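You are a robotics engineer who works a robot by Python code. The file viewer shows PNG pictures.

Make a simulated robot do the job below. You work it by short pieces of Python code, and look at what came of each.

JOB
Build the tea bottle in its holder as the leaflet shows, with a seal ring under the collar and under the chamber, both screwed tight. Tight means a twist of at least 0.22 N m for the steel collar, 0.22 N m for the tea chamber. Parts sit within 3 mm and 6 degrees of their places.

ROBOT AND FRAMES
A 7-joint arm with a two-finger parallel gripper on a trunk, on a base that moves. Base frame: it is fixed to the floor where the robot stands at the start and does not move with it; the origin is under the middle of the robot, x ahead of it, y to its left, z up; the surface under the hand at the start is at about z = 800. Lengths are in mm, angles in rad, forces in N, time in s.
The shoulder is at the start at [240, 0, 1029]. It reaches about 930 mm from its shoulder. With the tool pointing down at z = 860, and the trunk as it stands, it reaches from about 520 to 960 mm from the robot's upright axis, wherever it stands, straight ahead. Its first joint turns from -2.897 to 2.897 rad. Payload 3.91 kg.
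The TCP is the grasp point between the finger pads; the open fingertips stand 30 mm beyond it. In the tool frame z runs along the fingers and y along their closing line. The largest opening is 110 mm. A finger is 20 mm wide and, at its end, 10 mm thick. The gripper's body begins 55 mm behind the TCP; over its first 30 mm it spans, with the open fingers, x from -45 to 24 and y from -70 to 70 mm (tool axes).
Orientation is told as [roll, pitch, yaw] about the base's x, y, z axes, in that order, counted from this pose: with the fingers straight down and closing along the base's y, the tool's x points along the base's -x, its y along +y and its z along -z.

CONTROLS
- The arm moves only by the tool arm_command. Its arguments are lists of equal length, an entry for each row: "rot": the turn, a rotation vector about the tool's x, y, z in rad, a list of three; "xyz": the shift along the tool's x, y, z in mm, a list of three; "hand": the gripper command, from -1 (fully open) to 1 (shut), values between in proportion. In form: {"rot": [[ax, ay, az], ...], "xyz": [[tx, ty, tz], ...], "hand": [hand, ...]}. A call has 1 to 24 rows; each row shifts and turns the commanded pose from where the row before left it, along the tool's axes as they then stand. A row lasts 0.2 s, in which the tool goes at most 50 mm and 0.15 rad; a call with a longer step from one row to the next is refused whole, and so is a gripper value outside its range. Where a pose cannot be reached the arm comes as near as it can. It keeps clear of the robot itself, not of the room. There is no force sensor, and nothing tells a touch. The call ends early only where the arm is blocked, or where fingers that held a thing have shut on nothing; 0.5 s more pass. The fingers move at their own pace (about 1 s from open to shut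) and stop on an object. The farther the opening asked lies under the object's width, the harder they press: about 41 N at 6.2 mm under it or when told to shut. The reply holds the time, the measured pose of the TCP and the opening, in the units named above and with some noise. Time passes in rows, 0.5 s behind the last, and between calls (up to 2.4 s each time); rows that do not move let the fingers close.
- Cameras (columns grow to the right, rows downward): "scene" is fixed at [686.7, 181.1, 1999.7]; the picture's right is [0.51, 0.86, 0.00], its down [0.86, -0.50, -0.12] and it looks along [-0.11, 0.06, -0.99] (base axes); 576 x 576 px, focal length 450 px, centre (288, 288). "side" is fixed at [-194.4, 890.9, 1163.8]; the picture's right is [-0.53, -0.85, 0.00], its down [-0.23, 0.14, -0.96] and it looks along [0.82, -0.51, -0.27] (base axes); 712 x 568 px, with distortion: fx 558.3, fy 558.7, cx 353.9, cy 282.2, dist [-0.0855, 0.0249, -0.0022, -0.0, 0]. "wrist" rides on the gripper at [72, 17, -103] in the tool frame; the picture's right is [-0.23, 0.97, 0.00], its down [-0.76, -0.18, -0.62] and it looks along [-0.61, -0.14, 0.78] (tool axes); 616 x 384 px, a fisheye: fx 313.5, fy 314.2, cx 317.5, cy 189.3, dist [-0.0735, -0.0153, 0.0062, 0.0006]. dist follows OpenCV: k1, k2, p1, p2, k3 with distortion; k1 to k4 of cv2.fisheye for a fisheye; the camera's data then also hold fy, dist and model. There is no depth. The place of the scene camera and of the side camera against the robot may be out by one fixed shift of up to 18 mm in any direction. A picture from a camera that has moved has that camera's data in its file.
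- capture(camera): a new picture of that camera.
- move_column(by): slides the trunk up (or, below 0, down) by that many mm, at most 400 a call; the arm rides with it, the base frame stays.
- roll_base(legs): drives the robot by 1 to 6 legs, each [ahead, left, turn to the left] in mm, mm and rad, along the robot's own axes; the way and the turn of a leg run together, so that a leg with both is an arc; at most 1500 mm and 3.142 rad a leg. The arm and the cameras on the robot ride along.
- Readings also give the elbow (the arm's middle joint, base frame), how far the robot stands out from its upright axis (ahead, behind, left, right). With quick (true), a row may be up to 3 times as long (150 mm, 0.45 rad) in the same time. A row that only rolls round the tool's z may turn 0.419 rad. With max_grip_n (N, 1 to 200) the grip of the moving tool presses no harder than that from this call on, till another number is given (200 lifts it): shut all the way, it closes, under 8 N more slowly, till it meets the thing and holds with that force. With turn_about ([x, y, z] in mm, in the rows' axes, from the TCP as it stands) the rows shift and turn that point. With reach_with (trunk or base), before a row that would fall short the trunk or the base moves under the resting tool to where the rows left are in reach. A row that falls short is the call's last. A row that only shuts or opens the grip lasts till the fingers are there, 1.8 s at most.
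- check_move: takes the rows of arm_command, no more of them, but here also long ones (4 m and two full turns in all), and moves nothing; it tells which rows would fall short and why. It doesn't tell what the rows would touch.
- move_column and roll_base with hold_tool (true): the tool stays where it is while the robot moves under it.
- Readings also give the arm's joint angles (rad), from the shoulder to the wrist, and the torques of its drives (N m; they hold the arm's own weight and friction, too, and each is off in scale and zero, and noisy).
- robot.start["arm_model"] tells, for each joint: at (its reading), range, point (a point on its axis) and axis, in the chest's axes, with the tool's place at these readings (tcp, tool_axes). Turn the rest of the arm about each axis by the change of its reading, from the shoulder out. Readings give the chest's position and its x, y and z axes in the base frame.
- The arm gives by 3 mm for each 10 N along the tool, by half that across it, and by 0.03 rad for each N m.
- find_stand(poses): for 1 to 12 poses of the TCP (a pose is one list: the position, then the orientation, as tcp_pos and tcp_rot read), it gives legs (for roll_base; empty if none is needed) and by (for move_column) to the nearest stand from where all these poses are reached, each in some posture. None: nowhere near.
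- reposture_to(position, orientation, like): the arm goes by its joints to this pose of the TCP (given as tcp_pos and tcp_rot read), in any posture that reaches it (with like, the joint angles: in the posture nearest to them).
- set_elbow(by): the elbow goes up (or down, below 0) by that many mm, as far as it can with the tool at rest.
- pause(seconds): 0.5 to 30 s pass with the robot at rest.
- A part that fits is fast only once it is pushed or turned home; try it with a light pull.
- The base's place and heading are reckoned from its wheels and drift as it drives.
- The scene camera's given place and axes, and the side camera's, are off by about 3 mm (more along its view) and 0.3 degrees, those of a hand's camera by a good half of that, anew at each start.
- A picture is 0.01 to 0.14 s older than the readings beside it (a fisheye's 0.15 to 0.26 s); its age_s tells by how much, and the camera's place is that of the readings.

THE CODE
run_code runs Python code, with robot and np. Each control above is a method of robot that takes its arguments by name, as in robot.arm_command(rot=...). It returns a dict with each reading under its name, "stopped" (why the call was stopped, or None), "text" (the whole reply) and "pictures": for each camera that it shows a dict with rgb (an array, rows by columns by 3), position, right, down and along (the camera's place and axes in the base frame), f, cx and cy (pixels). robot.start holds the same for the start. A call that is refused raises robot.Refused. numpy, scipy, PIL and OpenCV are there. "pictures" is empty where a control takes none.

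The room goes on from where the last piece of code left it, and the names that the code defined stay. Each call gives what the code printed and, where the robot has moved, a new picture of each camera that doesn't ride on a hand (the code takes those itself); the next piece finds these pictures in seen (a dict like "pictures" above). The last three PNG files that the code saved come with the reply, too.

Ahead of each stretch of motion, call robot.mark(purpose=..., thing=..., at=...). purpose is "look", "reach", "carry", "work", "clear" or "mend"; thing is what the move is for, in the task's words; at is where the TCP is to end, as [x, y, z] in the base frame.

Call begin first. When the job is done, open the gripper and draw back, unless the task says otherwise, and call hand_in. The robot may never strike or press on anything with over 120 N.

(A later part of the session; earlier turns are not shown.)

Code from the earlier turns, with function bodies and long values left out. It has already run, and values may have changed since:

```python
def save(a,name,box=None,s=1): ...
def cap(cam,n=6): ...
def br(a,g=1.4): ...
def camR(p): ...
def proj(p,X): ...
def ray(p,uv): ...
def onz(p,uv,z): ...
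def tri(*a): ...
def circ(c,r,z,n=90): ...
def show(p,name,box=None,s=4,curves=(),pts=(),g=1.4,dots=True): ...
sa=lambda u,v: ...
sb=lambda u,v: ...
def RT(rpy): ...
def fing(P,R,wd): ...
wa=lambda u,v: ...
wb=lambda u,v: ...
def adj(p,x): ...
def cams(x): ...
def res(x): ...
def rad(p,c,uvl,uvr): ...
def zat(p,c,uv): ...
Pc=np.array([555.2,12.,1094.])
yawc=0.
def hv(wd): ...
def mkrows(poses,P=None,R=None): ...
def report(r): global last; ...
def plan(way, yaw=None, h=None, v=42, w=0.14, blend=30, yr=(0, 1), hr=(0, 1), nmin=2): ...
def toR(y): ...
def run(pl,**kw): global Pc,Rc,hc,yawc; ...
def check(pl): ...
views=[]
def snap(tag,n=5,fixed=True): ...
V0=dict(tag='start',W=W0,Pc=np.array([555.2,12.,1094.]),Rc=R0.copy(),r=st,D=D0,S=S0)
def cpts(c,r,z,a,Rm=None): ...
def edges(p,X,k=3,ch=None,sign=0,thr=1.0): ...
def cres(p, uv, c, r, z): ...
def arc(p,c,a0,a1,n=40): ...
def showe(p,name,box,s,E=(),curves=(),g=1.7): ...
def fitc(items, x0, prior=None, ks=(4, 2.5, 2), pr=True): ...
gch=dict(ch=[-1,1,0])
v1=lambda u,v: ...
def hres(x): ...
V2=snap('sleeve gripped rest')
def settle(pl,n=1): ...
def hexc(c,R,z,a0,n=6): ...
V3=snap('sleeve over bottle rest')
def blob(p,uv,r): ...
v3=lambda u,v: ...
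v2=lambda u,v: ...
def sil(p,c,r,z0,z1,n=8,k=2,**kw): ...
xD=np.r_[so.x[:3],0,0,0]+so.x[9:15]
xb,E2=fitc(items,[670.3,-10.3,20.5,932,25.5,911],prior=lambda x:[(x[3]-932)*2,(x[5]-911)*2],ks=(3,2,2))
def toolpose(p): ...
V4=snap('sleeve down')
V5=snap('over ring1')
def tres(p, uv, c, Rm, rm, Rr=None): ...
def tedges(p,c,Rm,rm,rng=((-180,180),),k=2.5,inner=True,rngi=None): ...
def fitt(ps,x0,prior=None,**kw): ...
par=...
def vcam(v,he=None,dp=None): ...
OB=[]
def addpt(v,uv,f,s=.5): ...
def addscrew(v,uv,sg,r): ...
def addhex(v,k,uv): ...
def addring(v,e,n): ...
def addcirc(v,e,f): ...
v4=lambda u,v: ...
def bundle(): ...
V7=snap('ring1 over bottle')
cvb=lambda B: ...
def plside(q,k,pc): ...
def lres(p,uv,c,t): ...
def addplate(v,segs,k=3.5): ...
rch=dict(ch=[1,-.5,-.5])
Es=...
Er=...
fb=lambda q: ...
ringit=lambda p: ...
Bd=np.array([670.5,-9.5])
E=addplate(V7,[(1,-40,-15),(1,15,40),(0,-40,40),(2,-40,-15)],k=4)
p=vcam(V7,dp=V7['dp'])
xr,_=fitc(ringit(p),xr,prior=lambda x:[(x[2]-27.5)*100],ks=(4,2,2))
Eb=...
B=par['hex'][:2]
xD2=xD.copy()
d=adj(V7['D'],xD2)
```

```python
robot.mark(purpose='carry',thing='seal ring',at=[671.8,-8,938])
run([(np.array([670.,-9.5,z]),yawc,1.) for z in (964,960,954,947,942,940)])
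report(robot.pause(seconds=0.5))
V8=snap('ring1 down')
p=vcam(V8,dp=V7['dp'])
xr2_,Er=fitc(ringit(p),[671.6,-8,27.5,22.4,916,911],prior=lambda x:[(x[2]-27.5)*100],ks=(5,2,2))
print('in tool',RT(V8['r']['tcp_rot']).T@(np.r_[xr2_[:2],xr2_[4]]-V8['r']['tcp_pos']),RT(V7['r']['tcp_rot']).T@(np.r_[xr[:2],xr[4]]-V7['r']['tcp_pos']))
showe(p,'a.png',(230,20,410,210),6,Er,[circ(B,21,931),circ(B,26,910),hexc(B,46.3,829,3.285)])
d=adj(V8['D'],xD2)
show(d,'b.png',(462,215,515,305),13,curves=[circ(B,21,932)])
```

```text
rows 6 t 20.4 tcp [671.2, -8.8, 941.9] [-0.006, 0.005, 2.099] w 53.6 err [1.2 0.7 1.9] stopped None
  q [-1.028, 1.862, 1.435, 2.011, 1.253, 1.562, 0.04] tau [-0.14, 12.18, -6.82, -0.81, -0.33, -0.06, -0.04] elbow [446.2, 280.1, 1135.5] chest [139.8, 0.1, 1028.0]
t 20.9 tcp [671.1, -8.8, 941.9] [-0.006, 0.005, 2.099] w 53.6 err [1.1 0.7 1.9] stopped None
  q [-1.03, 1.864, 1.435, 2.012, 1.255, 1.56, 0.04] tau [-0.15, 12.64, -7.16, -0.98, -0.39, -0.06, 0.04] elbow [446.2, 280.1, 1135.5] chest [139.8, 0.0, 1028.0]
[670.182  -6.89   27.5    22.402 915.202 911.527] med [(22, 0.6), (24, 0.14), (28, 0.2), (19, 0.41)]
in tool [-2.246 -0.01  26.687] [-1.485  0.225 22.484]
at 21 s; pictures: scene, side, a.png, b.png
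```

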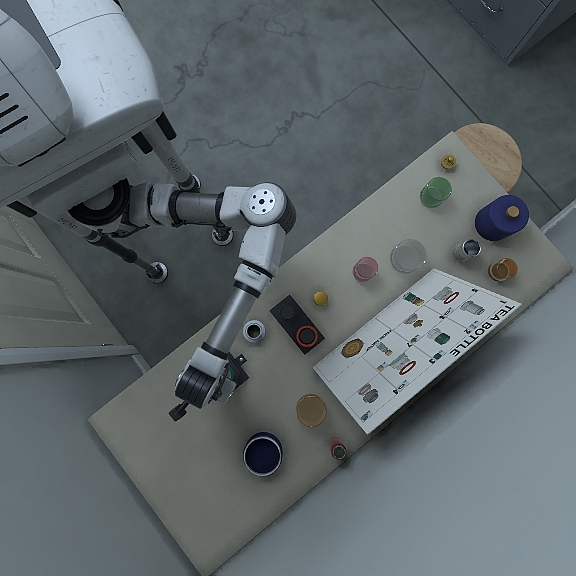

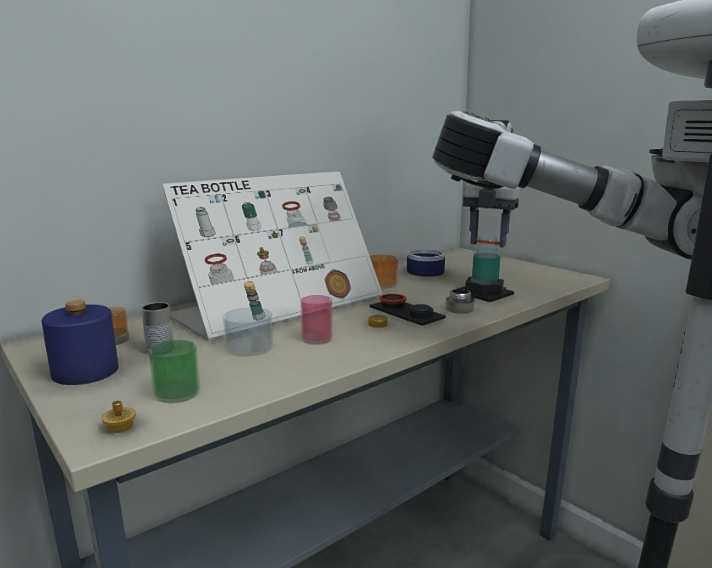

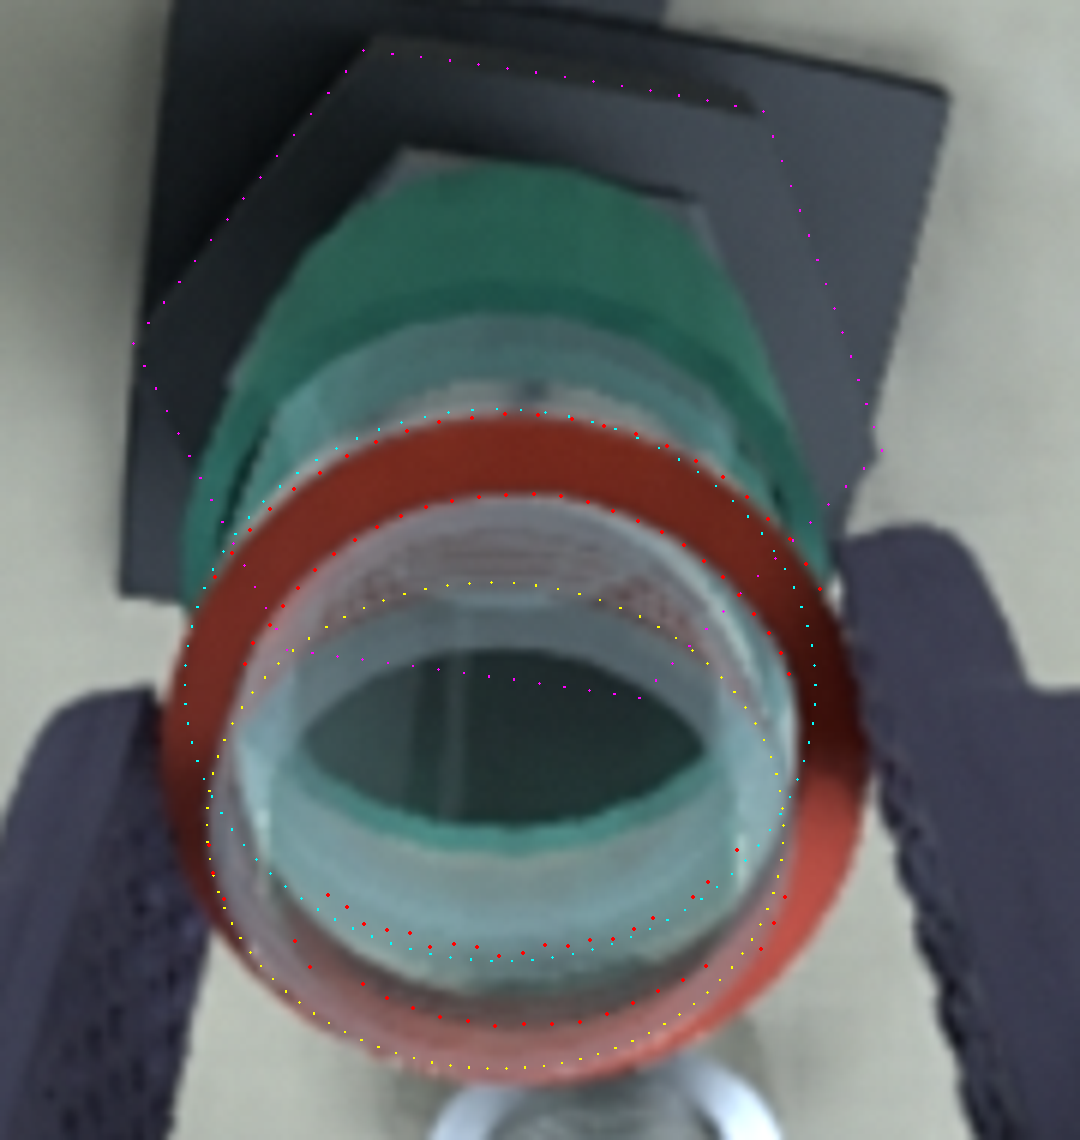

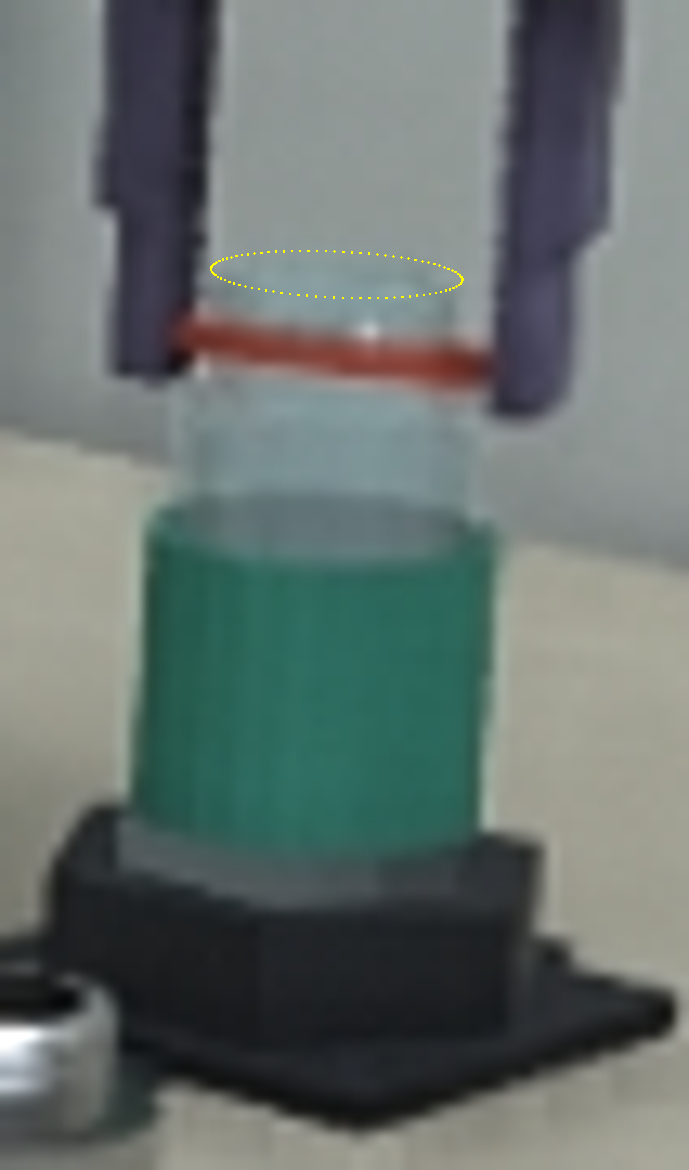

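```python
robot.mark(purpose='clear',thing='seal ring',at=[671,-9,941])
run([(Pc.copy(),yawc,hv(76))])
V9=snap('ring1 released')
p=vcam(V9,dp=V7['dp'])
show(p,'a.png',(230,20,410,210),6,[circ(B,21,931),circ(B,27.5,910),circ(B,27.5,915),hexc(B,46.3,829,3.285)],g=1.7)
d=adj(V9['D'],xD2)
show(d,'b.png',(462,215,515,305),13,curves=[circ(B,21,932)])
```

```text
rows 1 t 21.7 tcp [670.5, -10.4, 939.9] [-0.003, -0.001, 2.099] w 75.5 err [ 0.5 -0.9 -0.1] stopped None
  q [-1.025, 1.862, 1.44, 2.009, 1.253, 1.564, 0.04] tau [0.03, 12.9, -8.53, -2.47, -0.08, 0.06, 0.06] elbow [448.6, 275.4, 1136.0] chest [139.9, 0.0, 1027.9]
at 22 s; pictures: scene, side, a.png, b.png
```

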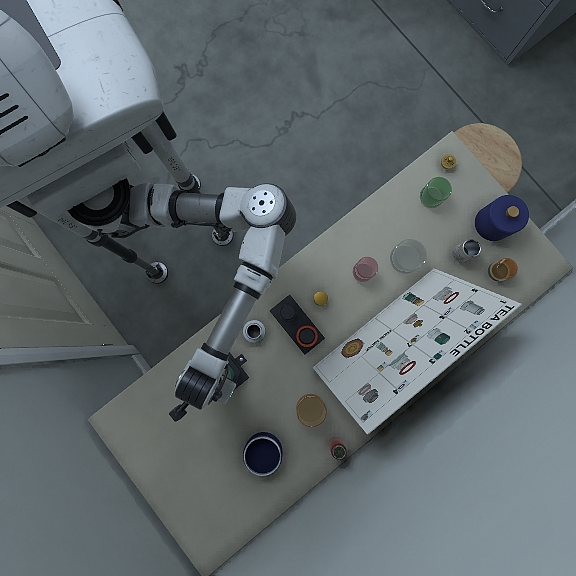

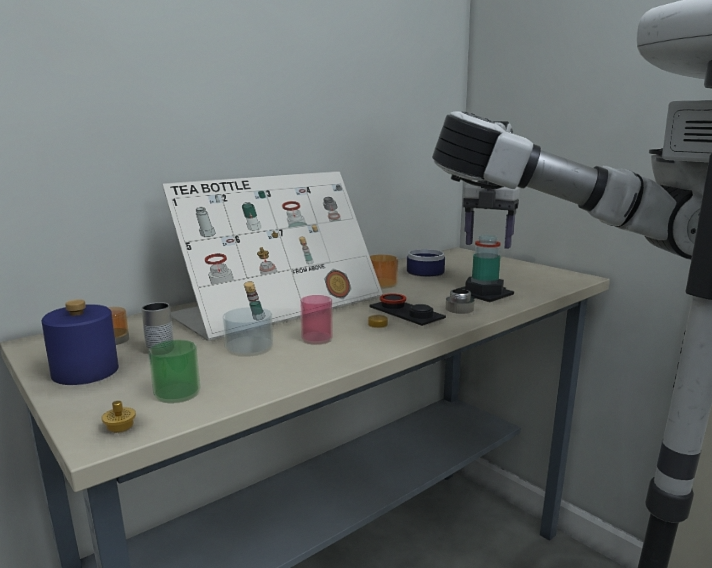

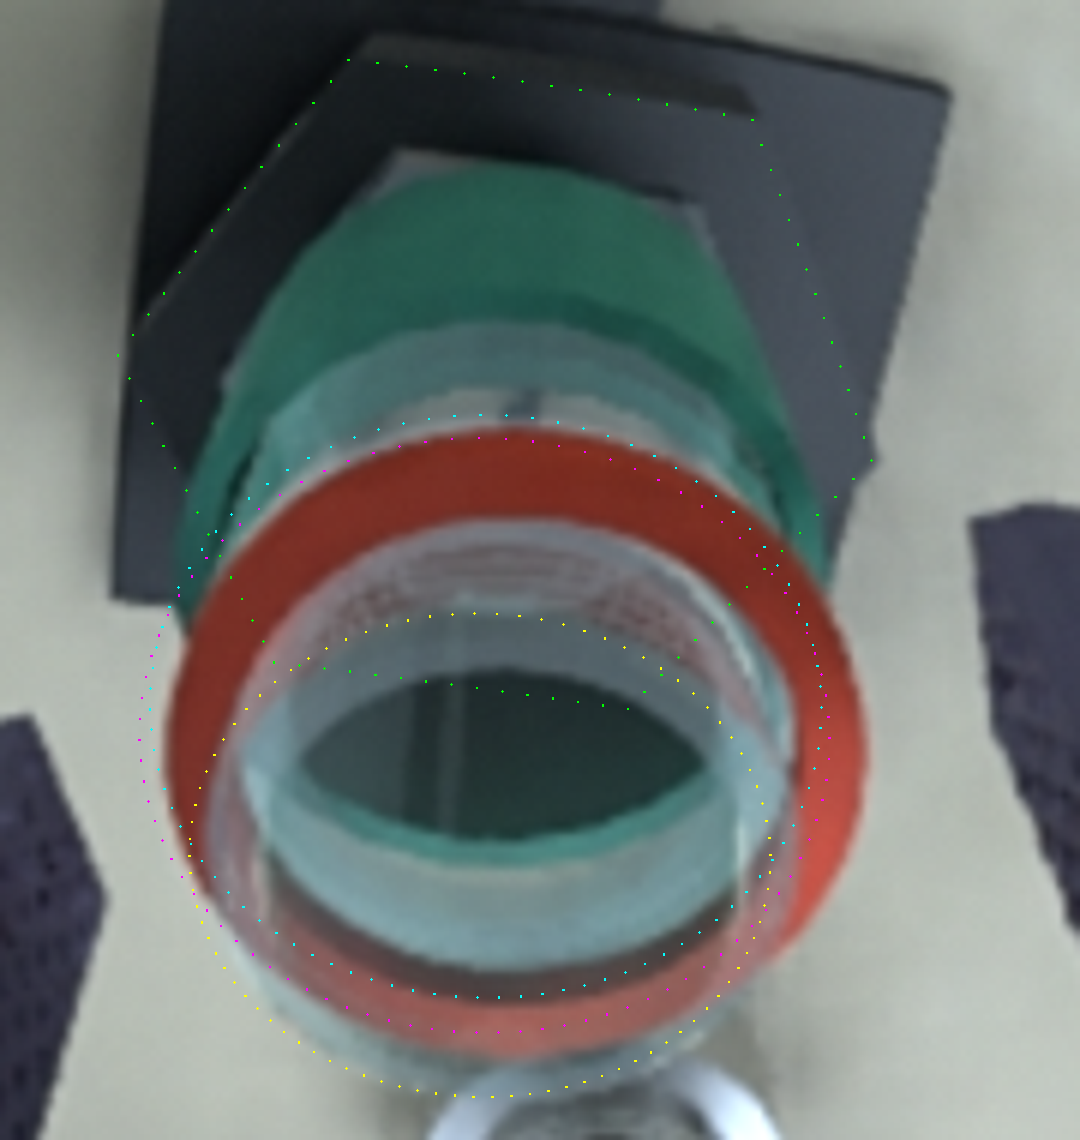

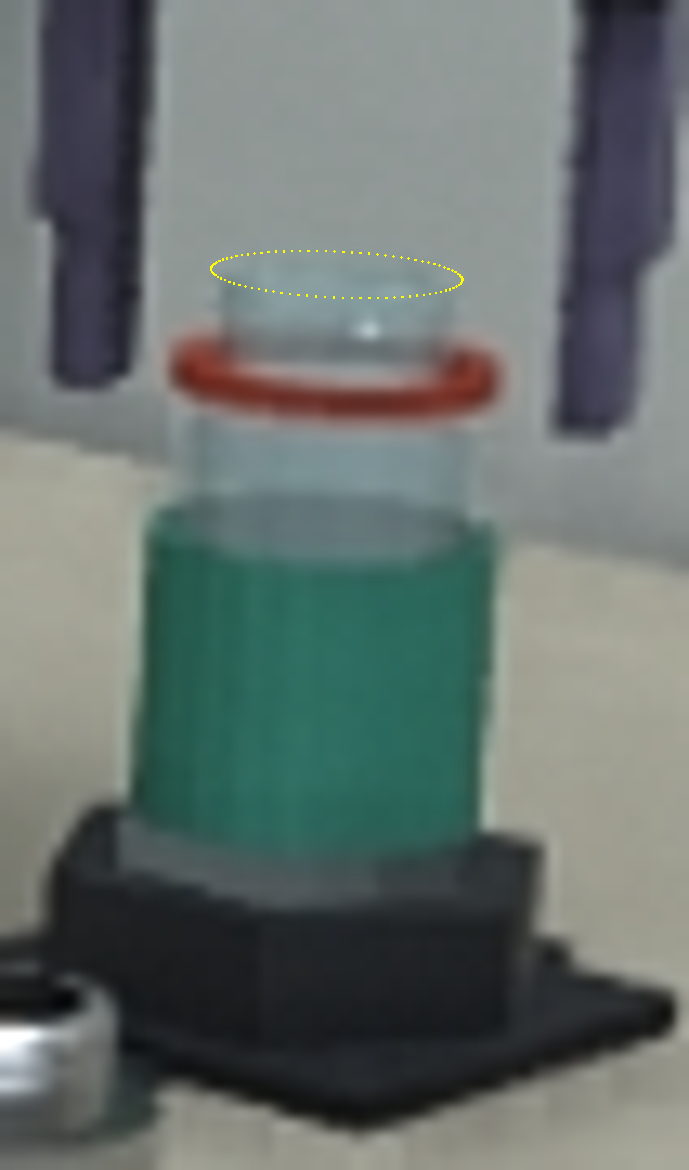

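```python
robot.mark(purpose='reach',thing='steel collar',at=[617,116,834])
run(plan([(670,-9.5,985),(617,116,965),(617,116,878)],yaw=3.4,h=hv(82),blend=[20,60],yr=(0,1)))
report(robot.pause(seconds=0.5))
V10=snap('over collar')
p=vcam(V10); c=par['co']
show(p,'a.png',None,2.4,curves=[circ(c,17.3,838),circ(c,29,820),circ(c,29,800),circ(par['r2'],27.5,824),hexc(B,46.3,829,3.285)],g=1.8)
show(p,'b.png',(240,30,400,190),7,g=1.8)
```

```text
rows 12 t 24.4 tcp [617.9, 115.5, 877.9] [-0.001, -0.003, -2.882] w 81.6 err [ 0.9 -0.5 -0.1] stopped None
  q [-1.398, 1.88, 1.578, 2.169, 1.316, 1.396, -1.005] tau [-0.22, 12.53, -7.77, -2.08, 0.01, -0.09, 0.03] elbow [334.4, 330.1, 1138.5] chest [140.0, 0.0, 1028.1]
t 24.9 tcp [618.0, 115.4, 877.9] [-0.002, -0.002, -2.885] w 81.6 err [ 1.  -0.6 -0.1] stopped None
  q [-1.398, 1.88, 1.578, 2.169, 1.316, 1.395, -1.004] tau [-0.55, 12.61, -8.18, -1.95, -0.05, 0.03, 0.12] elbow [334.4, 330.1, 1138.5] chest [140.0, 0.0, 1028.1]
at 25 s; pictures: scene, side, a.png, b.png
```

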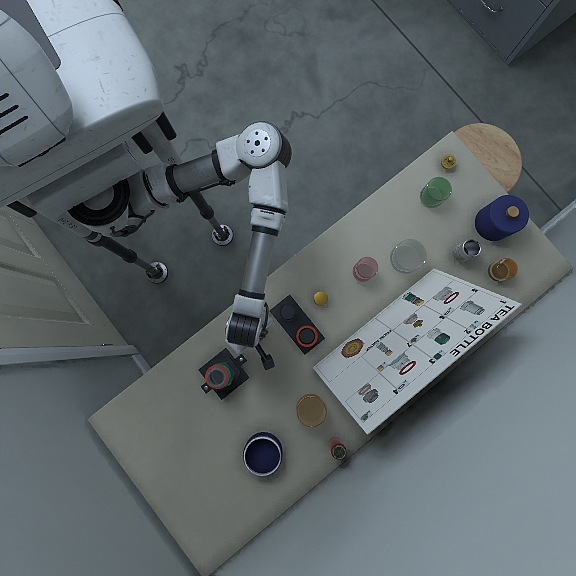

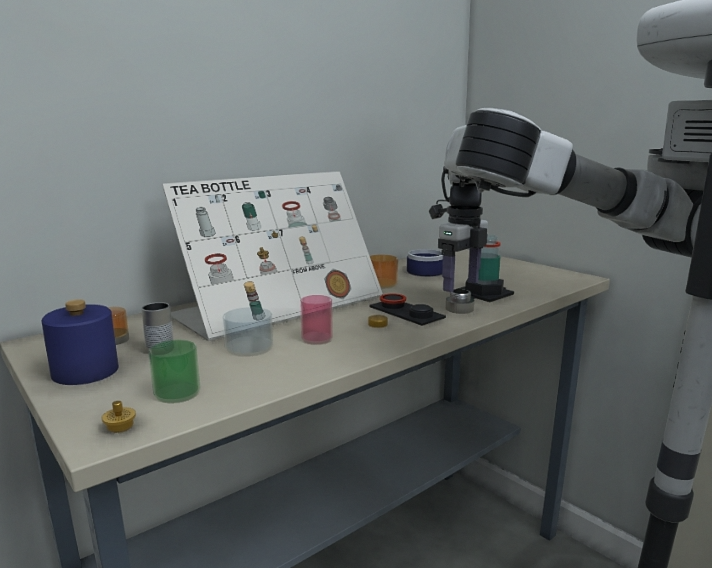

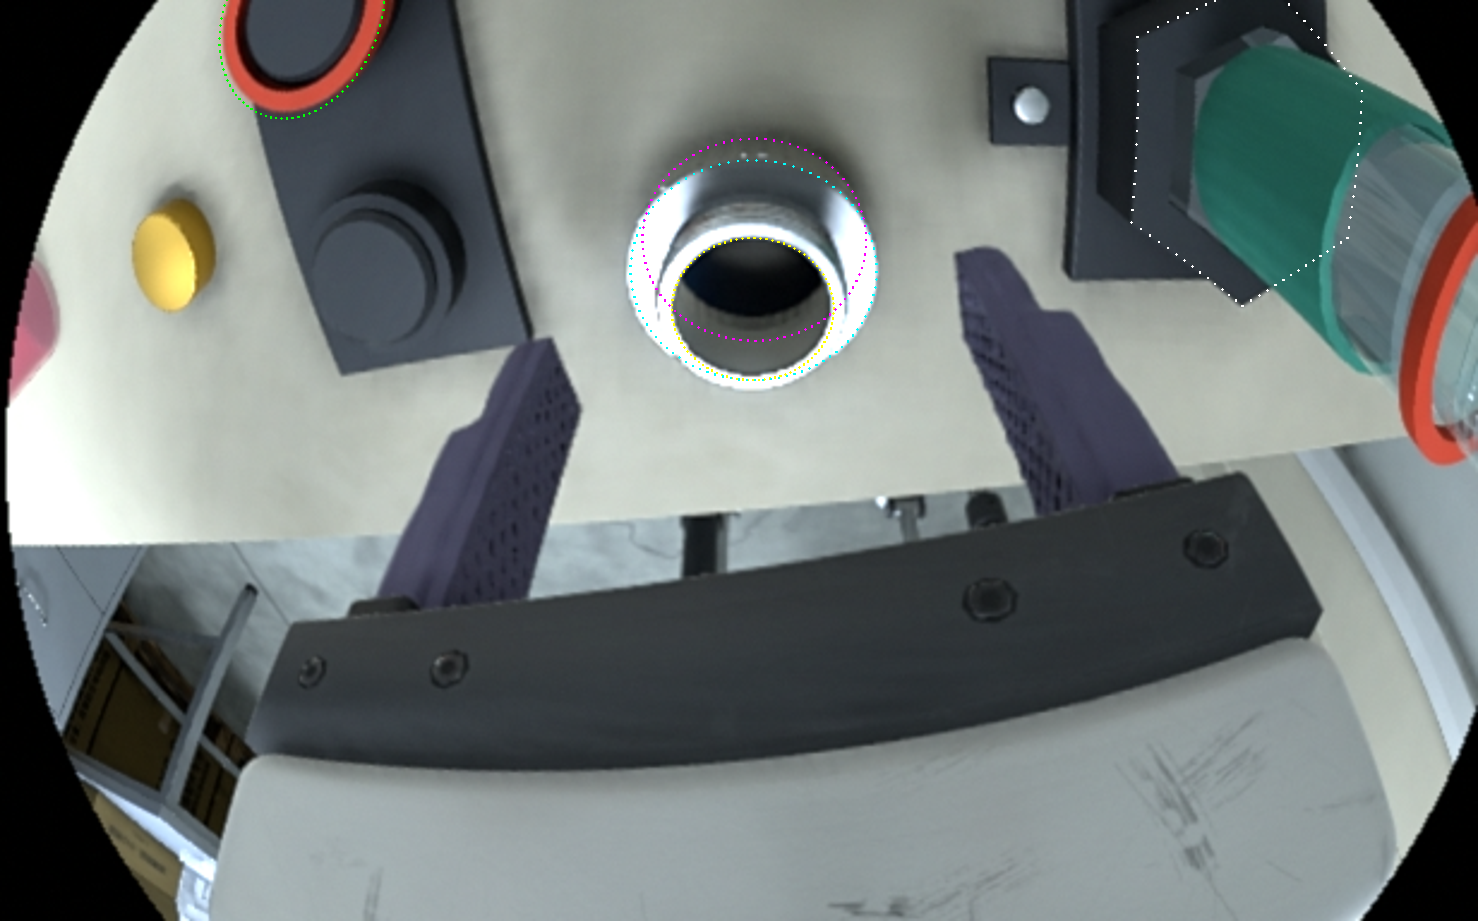

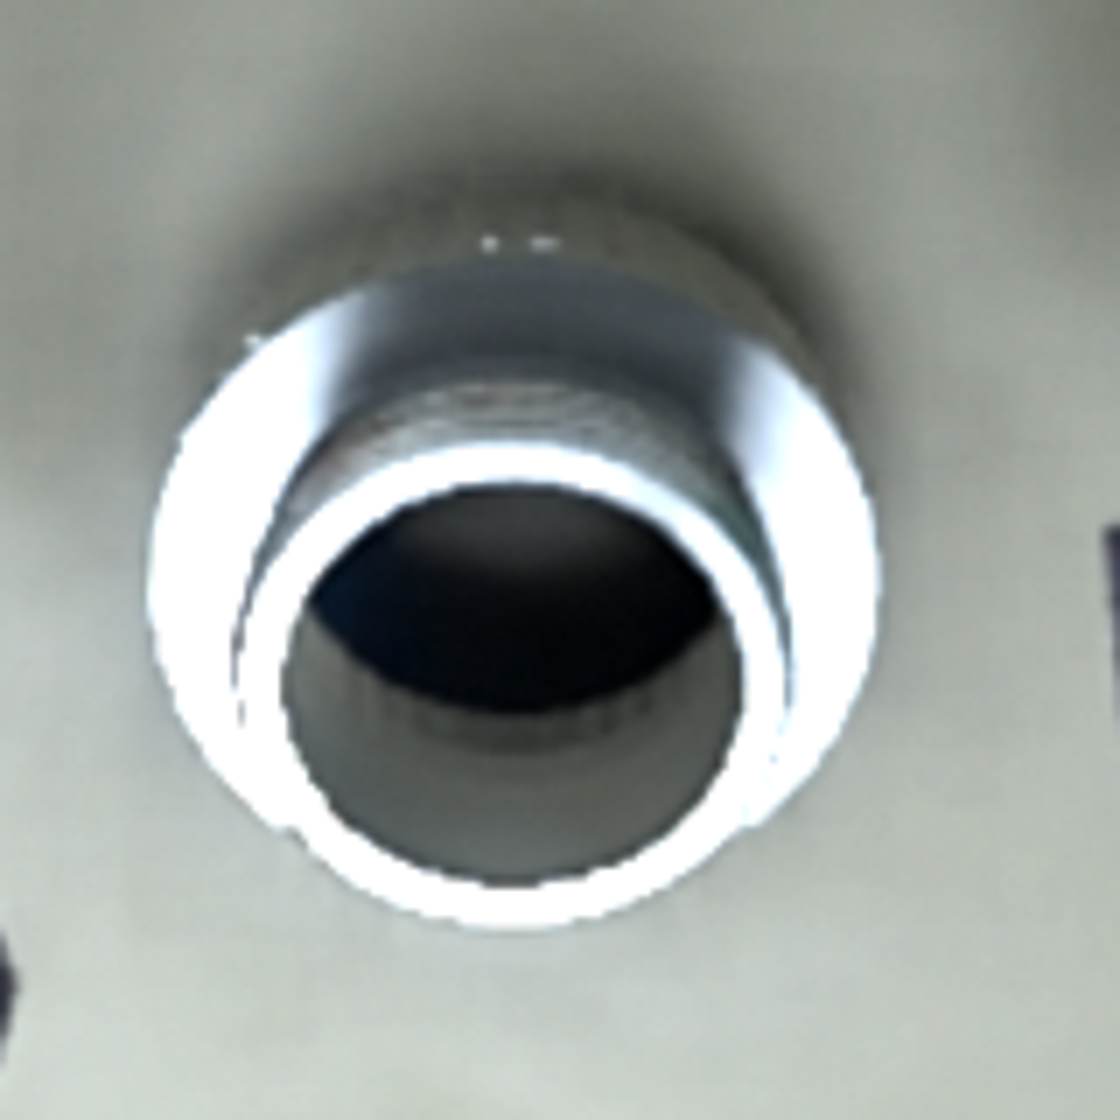

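```python
V10['sg']=V7['sg']
par['co2']=np.array([29.,820.])
xc2,Ec2=fitc([(p,lambda x:(x[:2],x[2],x[3]),-180,180,{}),(p,lambda x:(x[:2],x[4],x[5]),40,130,{}),(p,lambda x:(x[:2],x[4],x[5]),-130,-40,{})],[617.3,116.2,17.2,838,29,820],prior=lambda x:[(x[3]-838)*10],ks=(3,2,2))
addcirc(V10,Ec2[0],lambda q:(q['co'][:2],q['co'][2]+q['bt'][0],q['co'][3]))
for e in Ec2[1:]: addcirc(V10,e,lambda q:(q['co'][:2],q['co2'][0],q['co2'][1]))
addscrew(V10,(1031/2.4,104/2.4),1,11)
addplate(V10,[(3,15,40),(0,-42,-30)],k=4)
e=tedges(p,np.r_[par['r2'],823],24.65,3.05,((110,230),),k=4); addring(V10,e,'r2')
bundle()
p=vcam(V10,dp=V10['dp'])
Pt=np.array(V10['r']['tcp_pos'])+V10['dp'][:3]; print('true tcp',Pt,'cmd',Pc)
for v in views:
    if 'dp' in v and np.any(v['dp']): print(v['tag'],np.array(v['r']['tcp_pos'])+v['dp'][:3]-v['Pc'])
showe(p,'a.png',(60,0,616,200),2.6,[e]+Ec2,[circ(par['co'],*par['co2']),hexc(par['hex'],*par['hex'][2:]),circ(par['hex'],27.5,912),circ(par['hex'],27.5,917),circ(par['hex'],26,912)])
```

```text
[617.899 116.532  17.102 838.     28.903 821.367] med [(72, 0.2), (18, 0.1), (18, 0.11)]
over collar [8, 8]
he [ 0.093  0.507  0.723 -2.44  -1.511 -2.131]
hex [671.817  -7.85   46.29  829.189   3.286]
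scr [ 58.25  805.535]
r1 [619.522 217.171 821.031]
r2 [698.711 228.572]
rr [24.987  3.019]
co [617.677 116.255  17.368 837.252]
fw [55.815  9.681 29.927]
pl [ 49.744  45.736 800.007 806.532]
sl [672.702  -8.796 887.421]
bt [ -0.203   0.     21.049 930.66 ]
co2 [ 28.999 820.575]
start [ 0.421  0.54  -0.437  1.24  -1.599  0.549]
sleeve over bottle rest [ 0.064  0.372 -0.703 -0.539 -0.415 -0.171]
sleeve gripped rest [-0.092 -0.763 -0.156 -0.539  0.014  0.644]
sleeve down [-0.068 -0.529  0.357 -0.436 -0.077 -0.17 ]
over ring1 [-0.16   0.403  0.665  0.684  0.255 -1.412]
ring1 over bottle [-0.219  0.023  0.539 -1.909 -1.165 -0.754]
over collar [ 0.092 -0.179 -0.228 -1.699  0.479  1.8  ]
cost 94.27756024680146 765
true tcp [618.092 115.221 877.672] cmd [617. 116. 878.]
start [ 0.121  0.14  -0.637]
sleeve gripped rest [ 1.008  1.537 -0.256]
sleeve over bottle rest [-0.736  0.572  1.197]
sleeve down [ 0.932 -0.329 -0.143]
over ring1 [ 1.04  -0.697  0.865]
ring1 over bottle [ 2.181  0.223 -0.961]
over collar [ 1.092 -0.779 -0.328]
at 25 s; pictures: a.png
```

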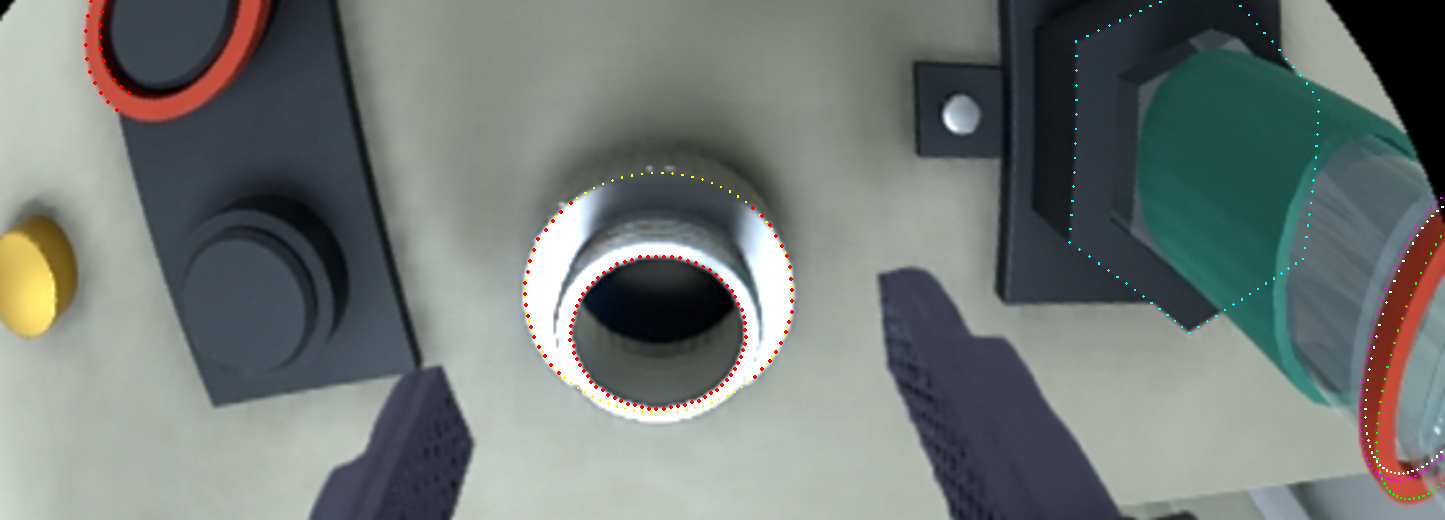

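```python
robot.mark(purpose='reach',thing='steel collar',at=[617.7,116.3,834])
pl=plan([(616.8,116.6,834)],h=hv(72),v=20); pl+=[(pl[-1][0],yawc,1.0)]
run(pl,max_grip_n=15)
V11=snap('collar gripped')
def tcam(v):
    # wrist camera in a frame with TCP at origin, tool pointing down at yaw 0
    return vcam(dict(W=v['W'],r=dict(tcp_pos=[0,0,0],tcp_rot=[0,0,0])))
p=tcam(V11)
colit=lambda p:[(p,lambda x:(x[:2],x[2],x[3]),-180,180,{}),(p,lambda x:(x[:2],x[4],x[5]),30,75,{}),(p,lambda x:(x[:2],x[4],x[5]),-75,-30,{})]
xc3,E=fitc(colit(p),[0,0,17.2,3.5,29,-13.5],prior=lambda x:[(x[3]-3.3)*1],ks=(5,3,2))
showe(p,'a.png',(220,50,420,230),6,E,g=1.4)
```

```text
rows 5 t 27.6 tcp [616.0, 114.6, 834.1] [-0.002, -0.003, -2.885] w 57.1 err [-0.8 -2.   0.1] stopped None
  q [-1.375, 1.831, 1.679, 2.182, 1.414, 1.337, -1.028] tau [-0.47, 13.15, -8.12, -1.14, 0.09, -0.07, 0.02] elbow [342.2, 336.0, 1118.8] chest [140.0, 0.0, 1028.1]
[ -0.194   0.206  17.322   3.3    29.107 -13.619] med [(72, 0.1), (8, 0.14), (9, 0.21)]
at 28 s; pictures: scene, side, a.png
```

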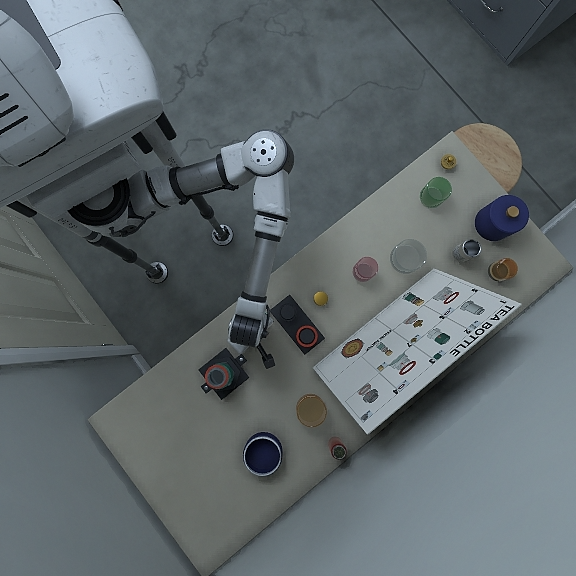

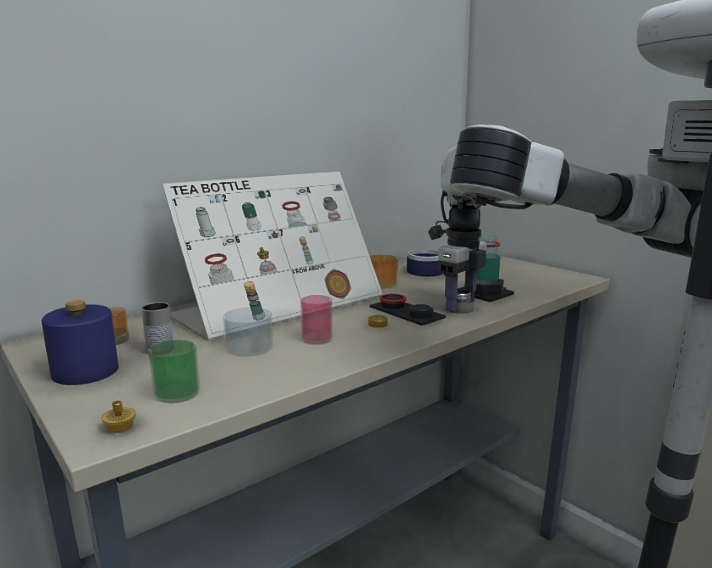

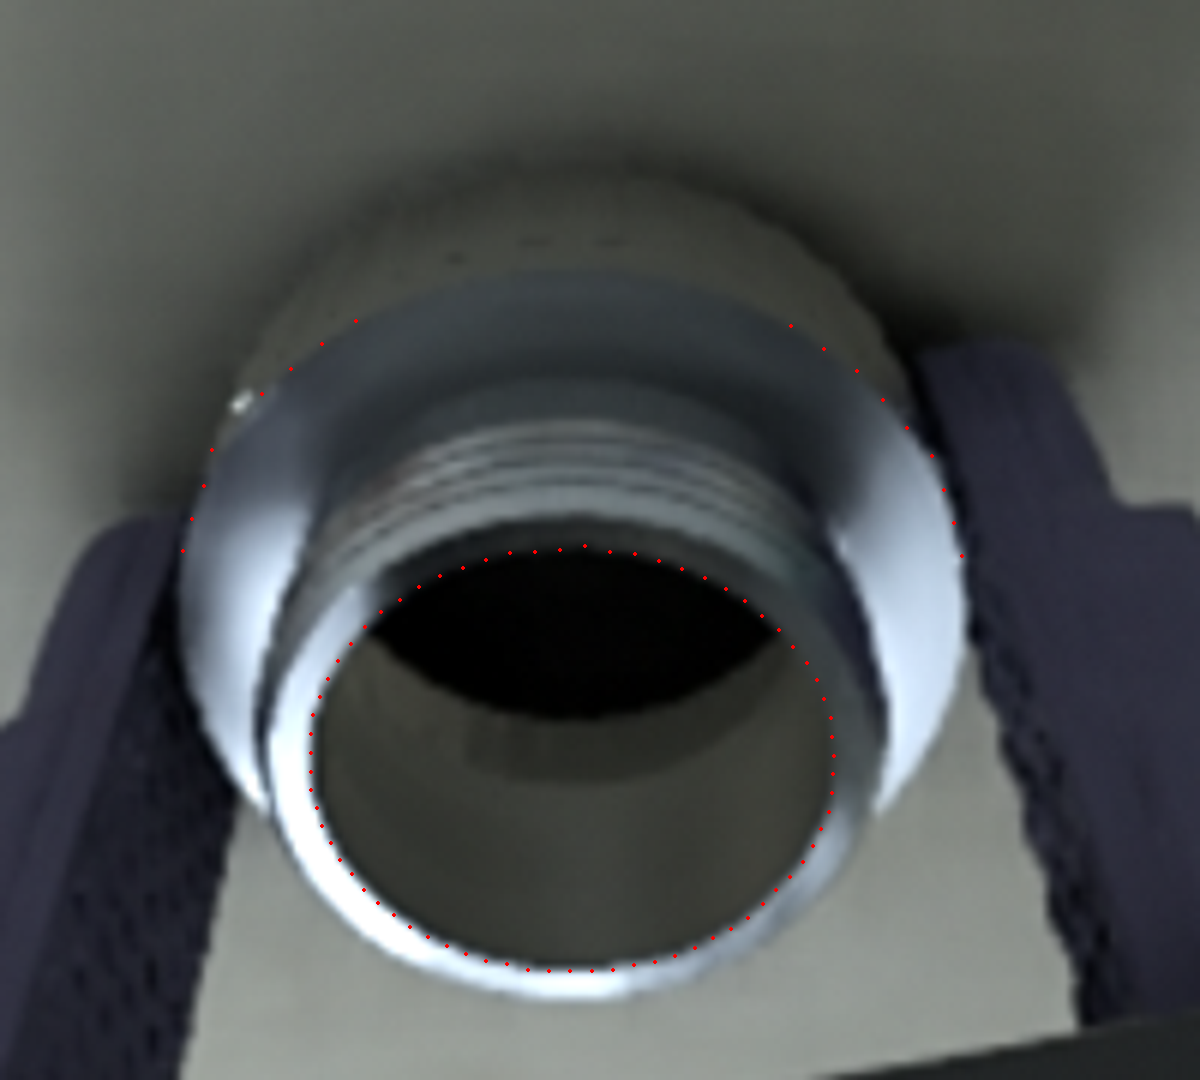

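```python
robot.mark(purpose='carry',thing='steel collar',at=[671.8,-7.9,955])
pl=plan([(616.8,116.6,870),(625,98,990),(670.5,-8,990),(670.5,-8,972)],yaw=4.9,blend=[20,60,14],yr=(.02,1)); check(pl)
run(pl)
report(robot.pause(seconds=0.5))
V12=snap('collar over bottle'); V12['sg']=V7['sg']
p=vcam(V12); B=par['hex'][:2].copy()
show(p,'a.png',(210,0,430,220),5.5,[circ(B,27.5,912),circ(B,27.5,917),circ(par['sl'],30,887.4),hexc(B,46.3,829,3.285)],g=1.5)
d=adj(V12['D'],xD2)
show(d,'b.png',(455,200,525,305),11,curves=[circ(B,21,931)])
```

```text
13 every row is in reach
rows 13 t 30.6 tcp [672.1, -7.4, 970.7] [0.002, 0.002, -1.383] w 57.1 err [ 1.6  0.6 -1.3] stopped None
  q [-1.038, 1.93, 1.4, 1.972, 1.175, 1.581, -2.726] tau [-0.39, 13.22, -8.93, -3.02, -0.1, -0.09, 0.01] elbow [439.1, 271.6, 1159.4] chest [139.9, 0.7, 1027.3]
t 31.1 tcp [672.1, -7.5, 971.0] [0.002, 0.0, -1.385] w 57.1 err [ 1.6  0.5 -1. ] stopped None
  q [-1.038, 1.93, 1.4, 1.972, 1.175, 1.581, -2.724] tau [-0.19, 13.7, -8.47, -2.81, 0.03, -0.01, 0.04] elbow [439.1, 271.6, 1159.4] chest [139.8, 0.7, 1027.3]
at 31 s; pictures: scene, side, a.png, b.png
```

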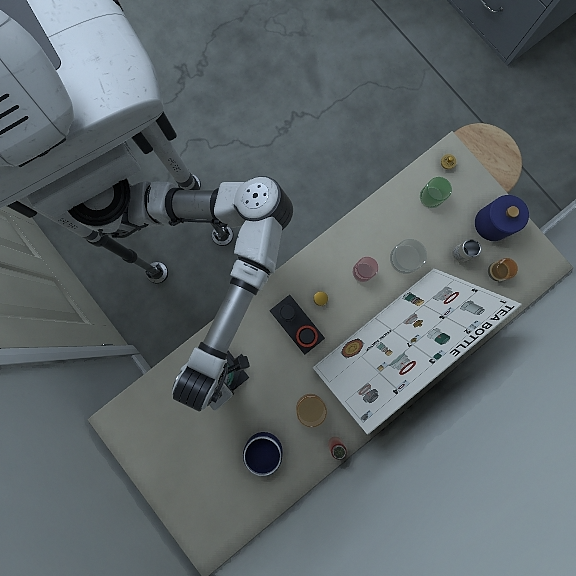

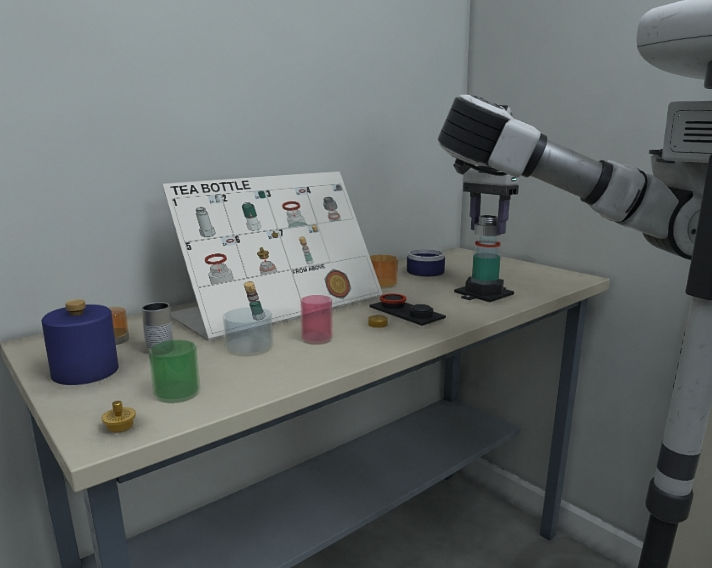

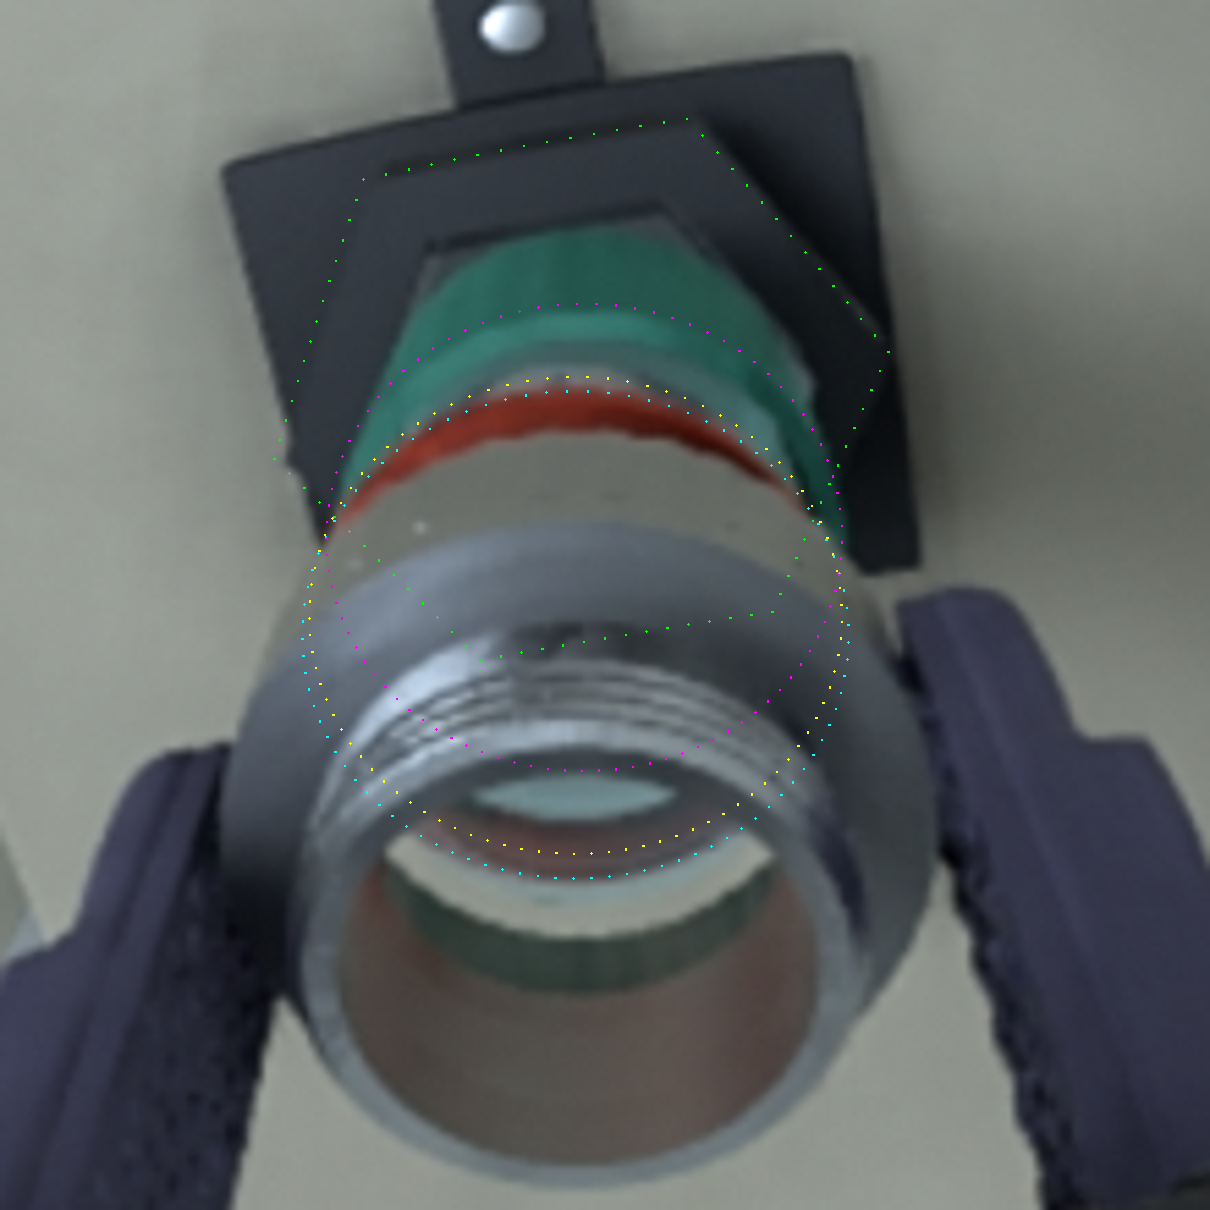

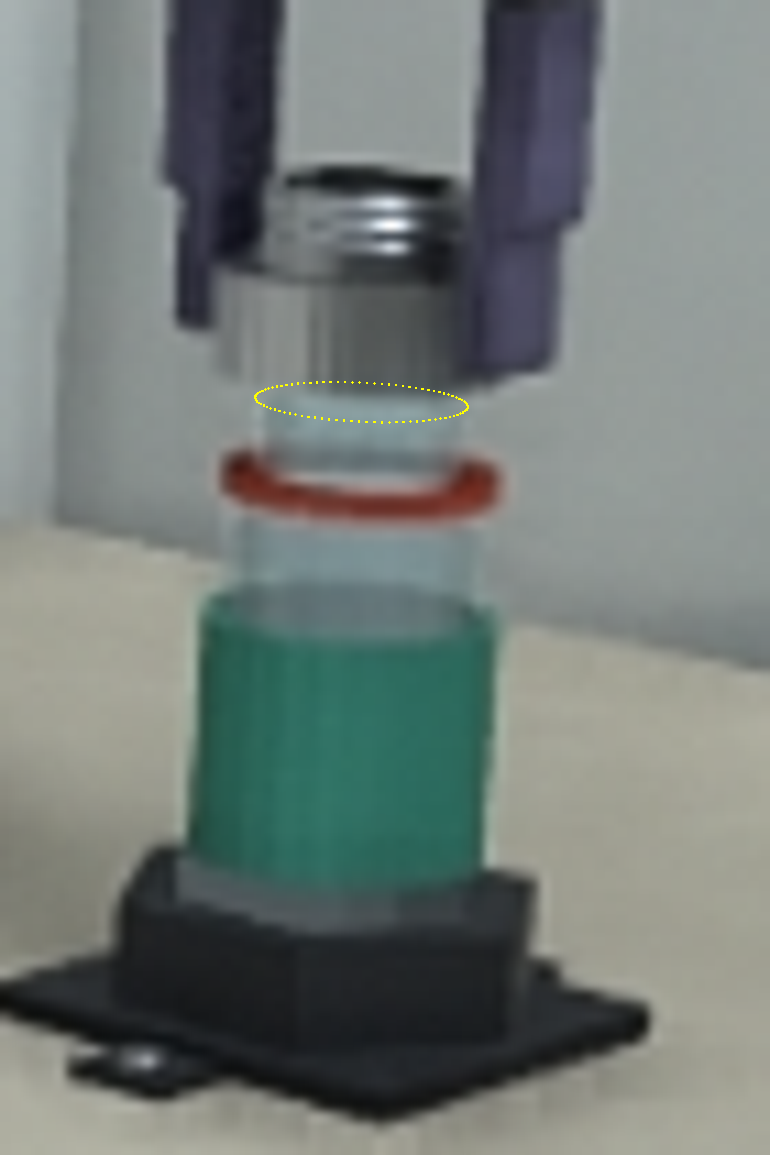

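```python
OB[:]=[(v,f) for v,f in OB if 'tres' not in f.__code__.co_names]
del par['rr']; par['r1']=np.array([618.5,216.3,824.]); par['r2']=np.array([697.,227.7])
def addring2(v,n,rng):
    p=vcam(v,dp=v['dp'])
    for r,dz,a0,a1 in [(27.5,0,105,255),(27.5,-5,-60,60),(22.45,0,-70,70),(22.45,0,110,250)]:
        c=par[n][:2]; aa=np.linspace(a0,a1,14); m=((aa-rng[0])%360)<=(rng[1]-rng[0])
        if m.sum()<3: continue
        e=edges(p,cpts(c,r,par['r1'][2]+dz,arc(p,c,a0,a1,14)[m]),k=2.2,**rch)
        if len(e) and dz==0: addcirc(v,e,lambda q,r=r,dz=dz:(q[n][:2],r,q['r1'][2]+dz))
addring2(V5,'r1',(-180,180));addring2(V0,'r1',(-180,180));addring2(V5,'r2',(-60,120));addring2(V0,'r2',(-20,180));addring2(V10,'r2',(110,300))
addscrew(V12,(210+512/5.5,27/5.5),1,8)
E=addplate(V12,[(3,-42,-15),(3,15,42),(0,-40,40),(2,15,40)],k=4)
bundle()
p=vcam(V12,dp=V12['dp']); B=par['hex'][:2].copy()
print('true tcp',np.array(V12['r']['tcp_pos'])+V12['dp'][:3])
xc4,E1=fitc(colit(p)+[(p,lambda x:(x[:2],x[4],x[6]),-45,45,rch)],[672,-7.5,17.3,974.3,29,957.5,937],prior=lambda x:[(x[2]-17.33)*100],ks=(4,3,2))
xr3,E3=fitc([(p,lambda x:(x[:2],27.5,x[2]),-50,50,rch)],[671.8,-8.5,912],prior=lambda x:[(x[2]-912)*10],ks=(4,3,2))
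xb,Eb=fitc([(p,lambda x:(x[:2],21,x[2]),145,215,dict(ch=[-1,0,1],thr=.5))],[671.8,-8,930.7],prior=lambda x:[(x[2]-930.7)*10],ks=(3,2,2))
p9=vcam(V9); print(sil(d,B,20,920,928,ch=[-1,0.5,.5]),sil(d,B,25,895,905,ch=[-1,0.5,.5]),sil(d,B,29,938,940,k=2.5))
showe(p,'a.png',(210,0,430,220),5.5,E+E1+E3+Eb,g=1.5)
```

```text
collar over bottle [8, 8, 6, 8]
he [ 0.272  0.611  0.342 -1.801 -1.057 -1.941]
hex [672.002  -8.114  46.393 829.01    3.286]
scr [ 58.397 805.267]
r1 [620.26  218.147 820.05 ]
r2 [700.867 229.829]
co [617.69  116.44   17.431 836.916]
fw [55.968  9.707 29.962]
pl [ 49.89   45.874 799.835 806.092]
sl [672.932  -9.209 887.677]
bt [ -0.148  -0.     21.095 930.657]
co2 [ 29.204 820.102]
start [ 0.097  0.436 -0.133  1.765 -2.926  0.516]
sleeve over bottle rest [ 0.267  0.203 -0.619 -0.173 -0.69  -0.307]
sleeve gripped rest [ 0.02  -1.364 -0.277 -0.585 -0.011  0.436]
sleeve down [ 0.156 -0.689  0.194 -0.406 -0.239 -0.349]
over ring1 [-0.23   0.975  0.313  0.187  0.461 -0.79 ]
ring1 over bottle [-0.115 -0.142  0.439 -2.234 -0.727 -0.843]
over collar [ 0.374 -0.095  0.073 -0.919  0.165  1.264]
collar over bottle [-0.698  0.26  -0.056  0.235  0.819  0.427]
cost 77.81387556680775 783
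true tcp [671.402  -7.24  970.944]
[671.55   -6.453  17.33  975.009  28.993 958.327 936.836] med [(70, 0.12), (8, 0.2), (9, 0.17), (16, 0.17)]
[670.781  -8.434 912.   ] med [(20, 0.09)]
[674.182  -7.042 930.7  ] med [(12, 0.6)]
{'off': np.float64(0.71), 'r': np.float64(18.42), 'dir': array([-0.719, -0.695])} {'off': np.float64(-0.06), 'r': np.float64(25.71), 'dir': array([-0.719, -0.695])} {'off': np.float64(1.75), 'r': np.float64(26.39), 'dir': array([-0.719, -0.695])}
at 31 s; pictures: a.png
```

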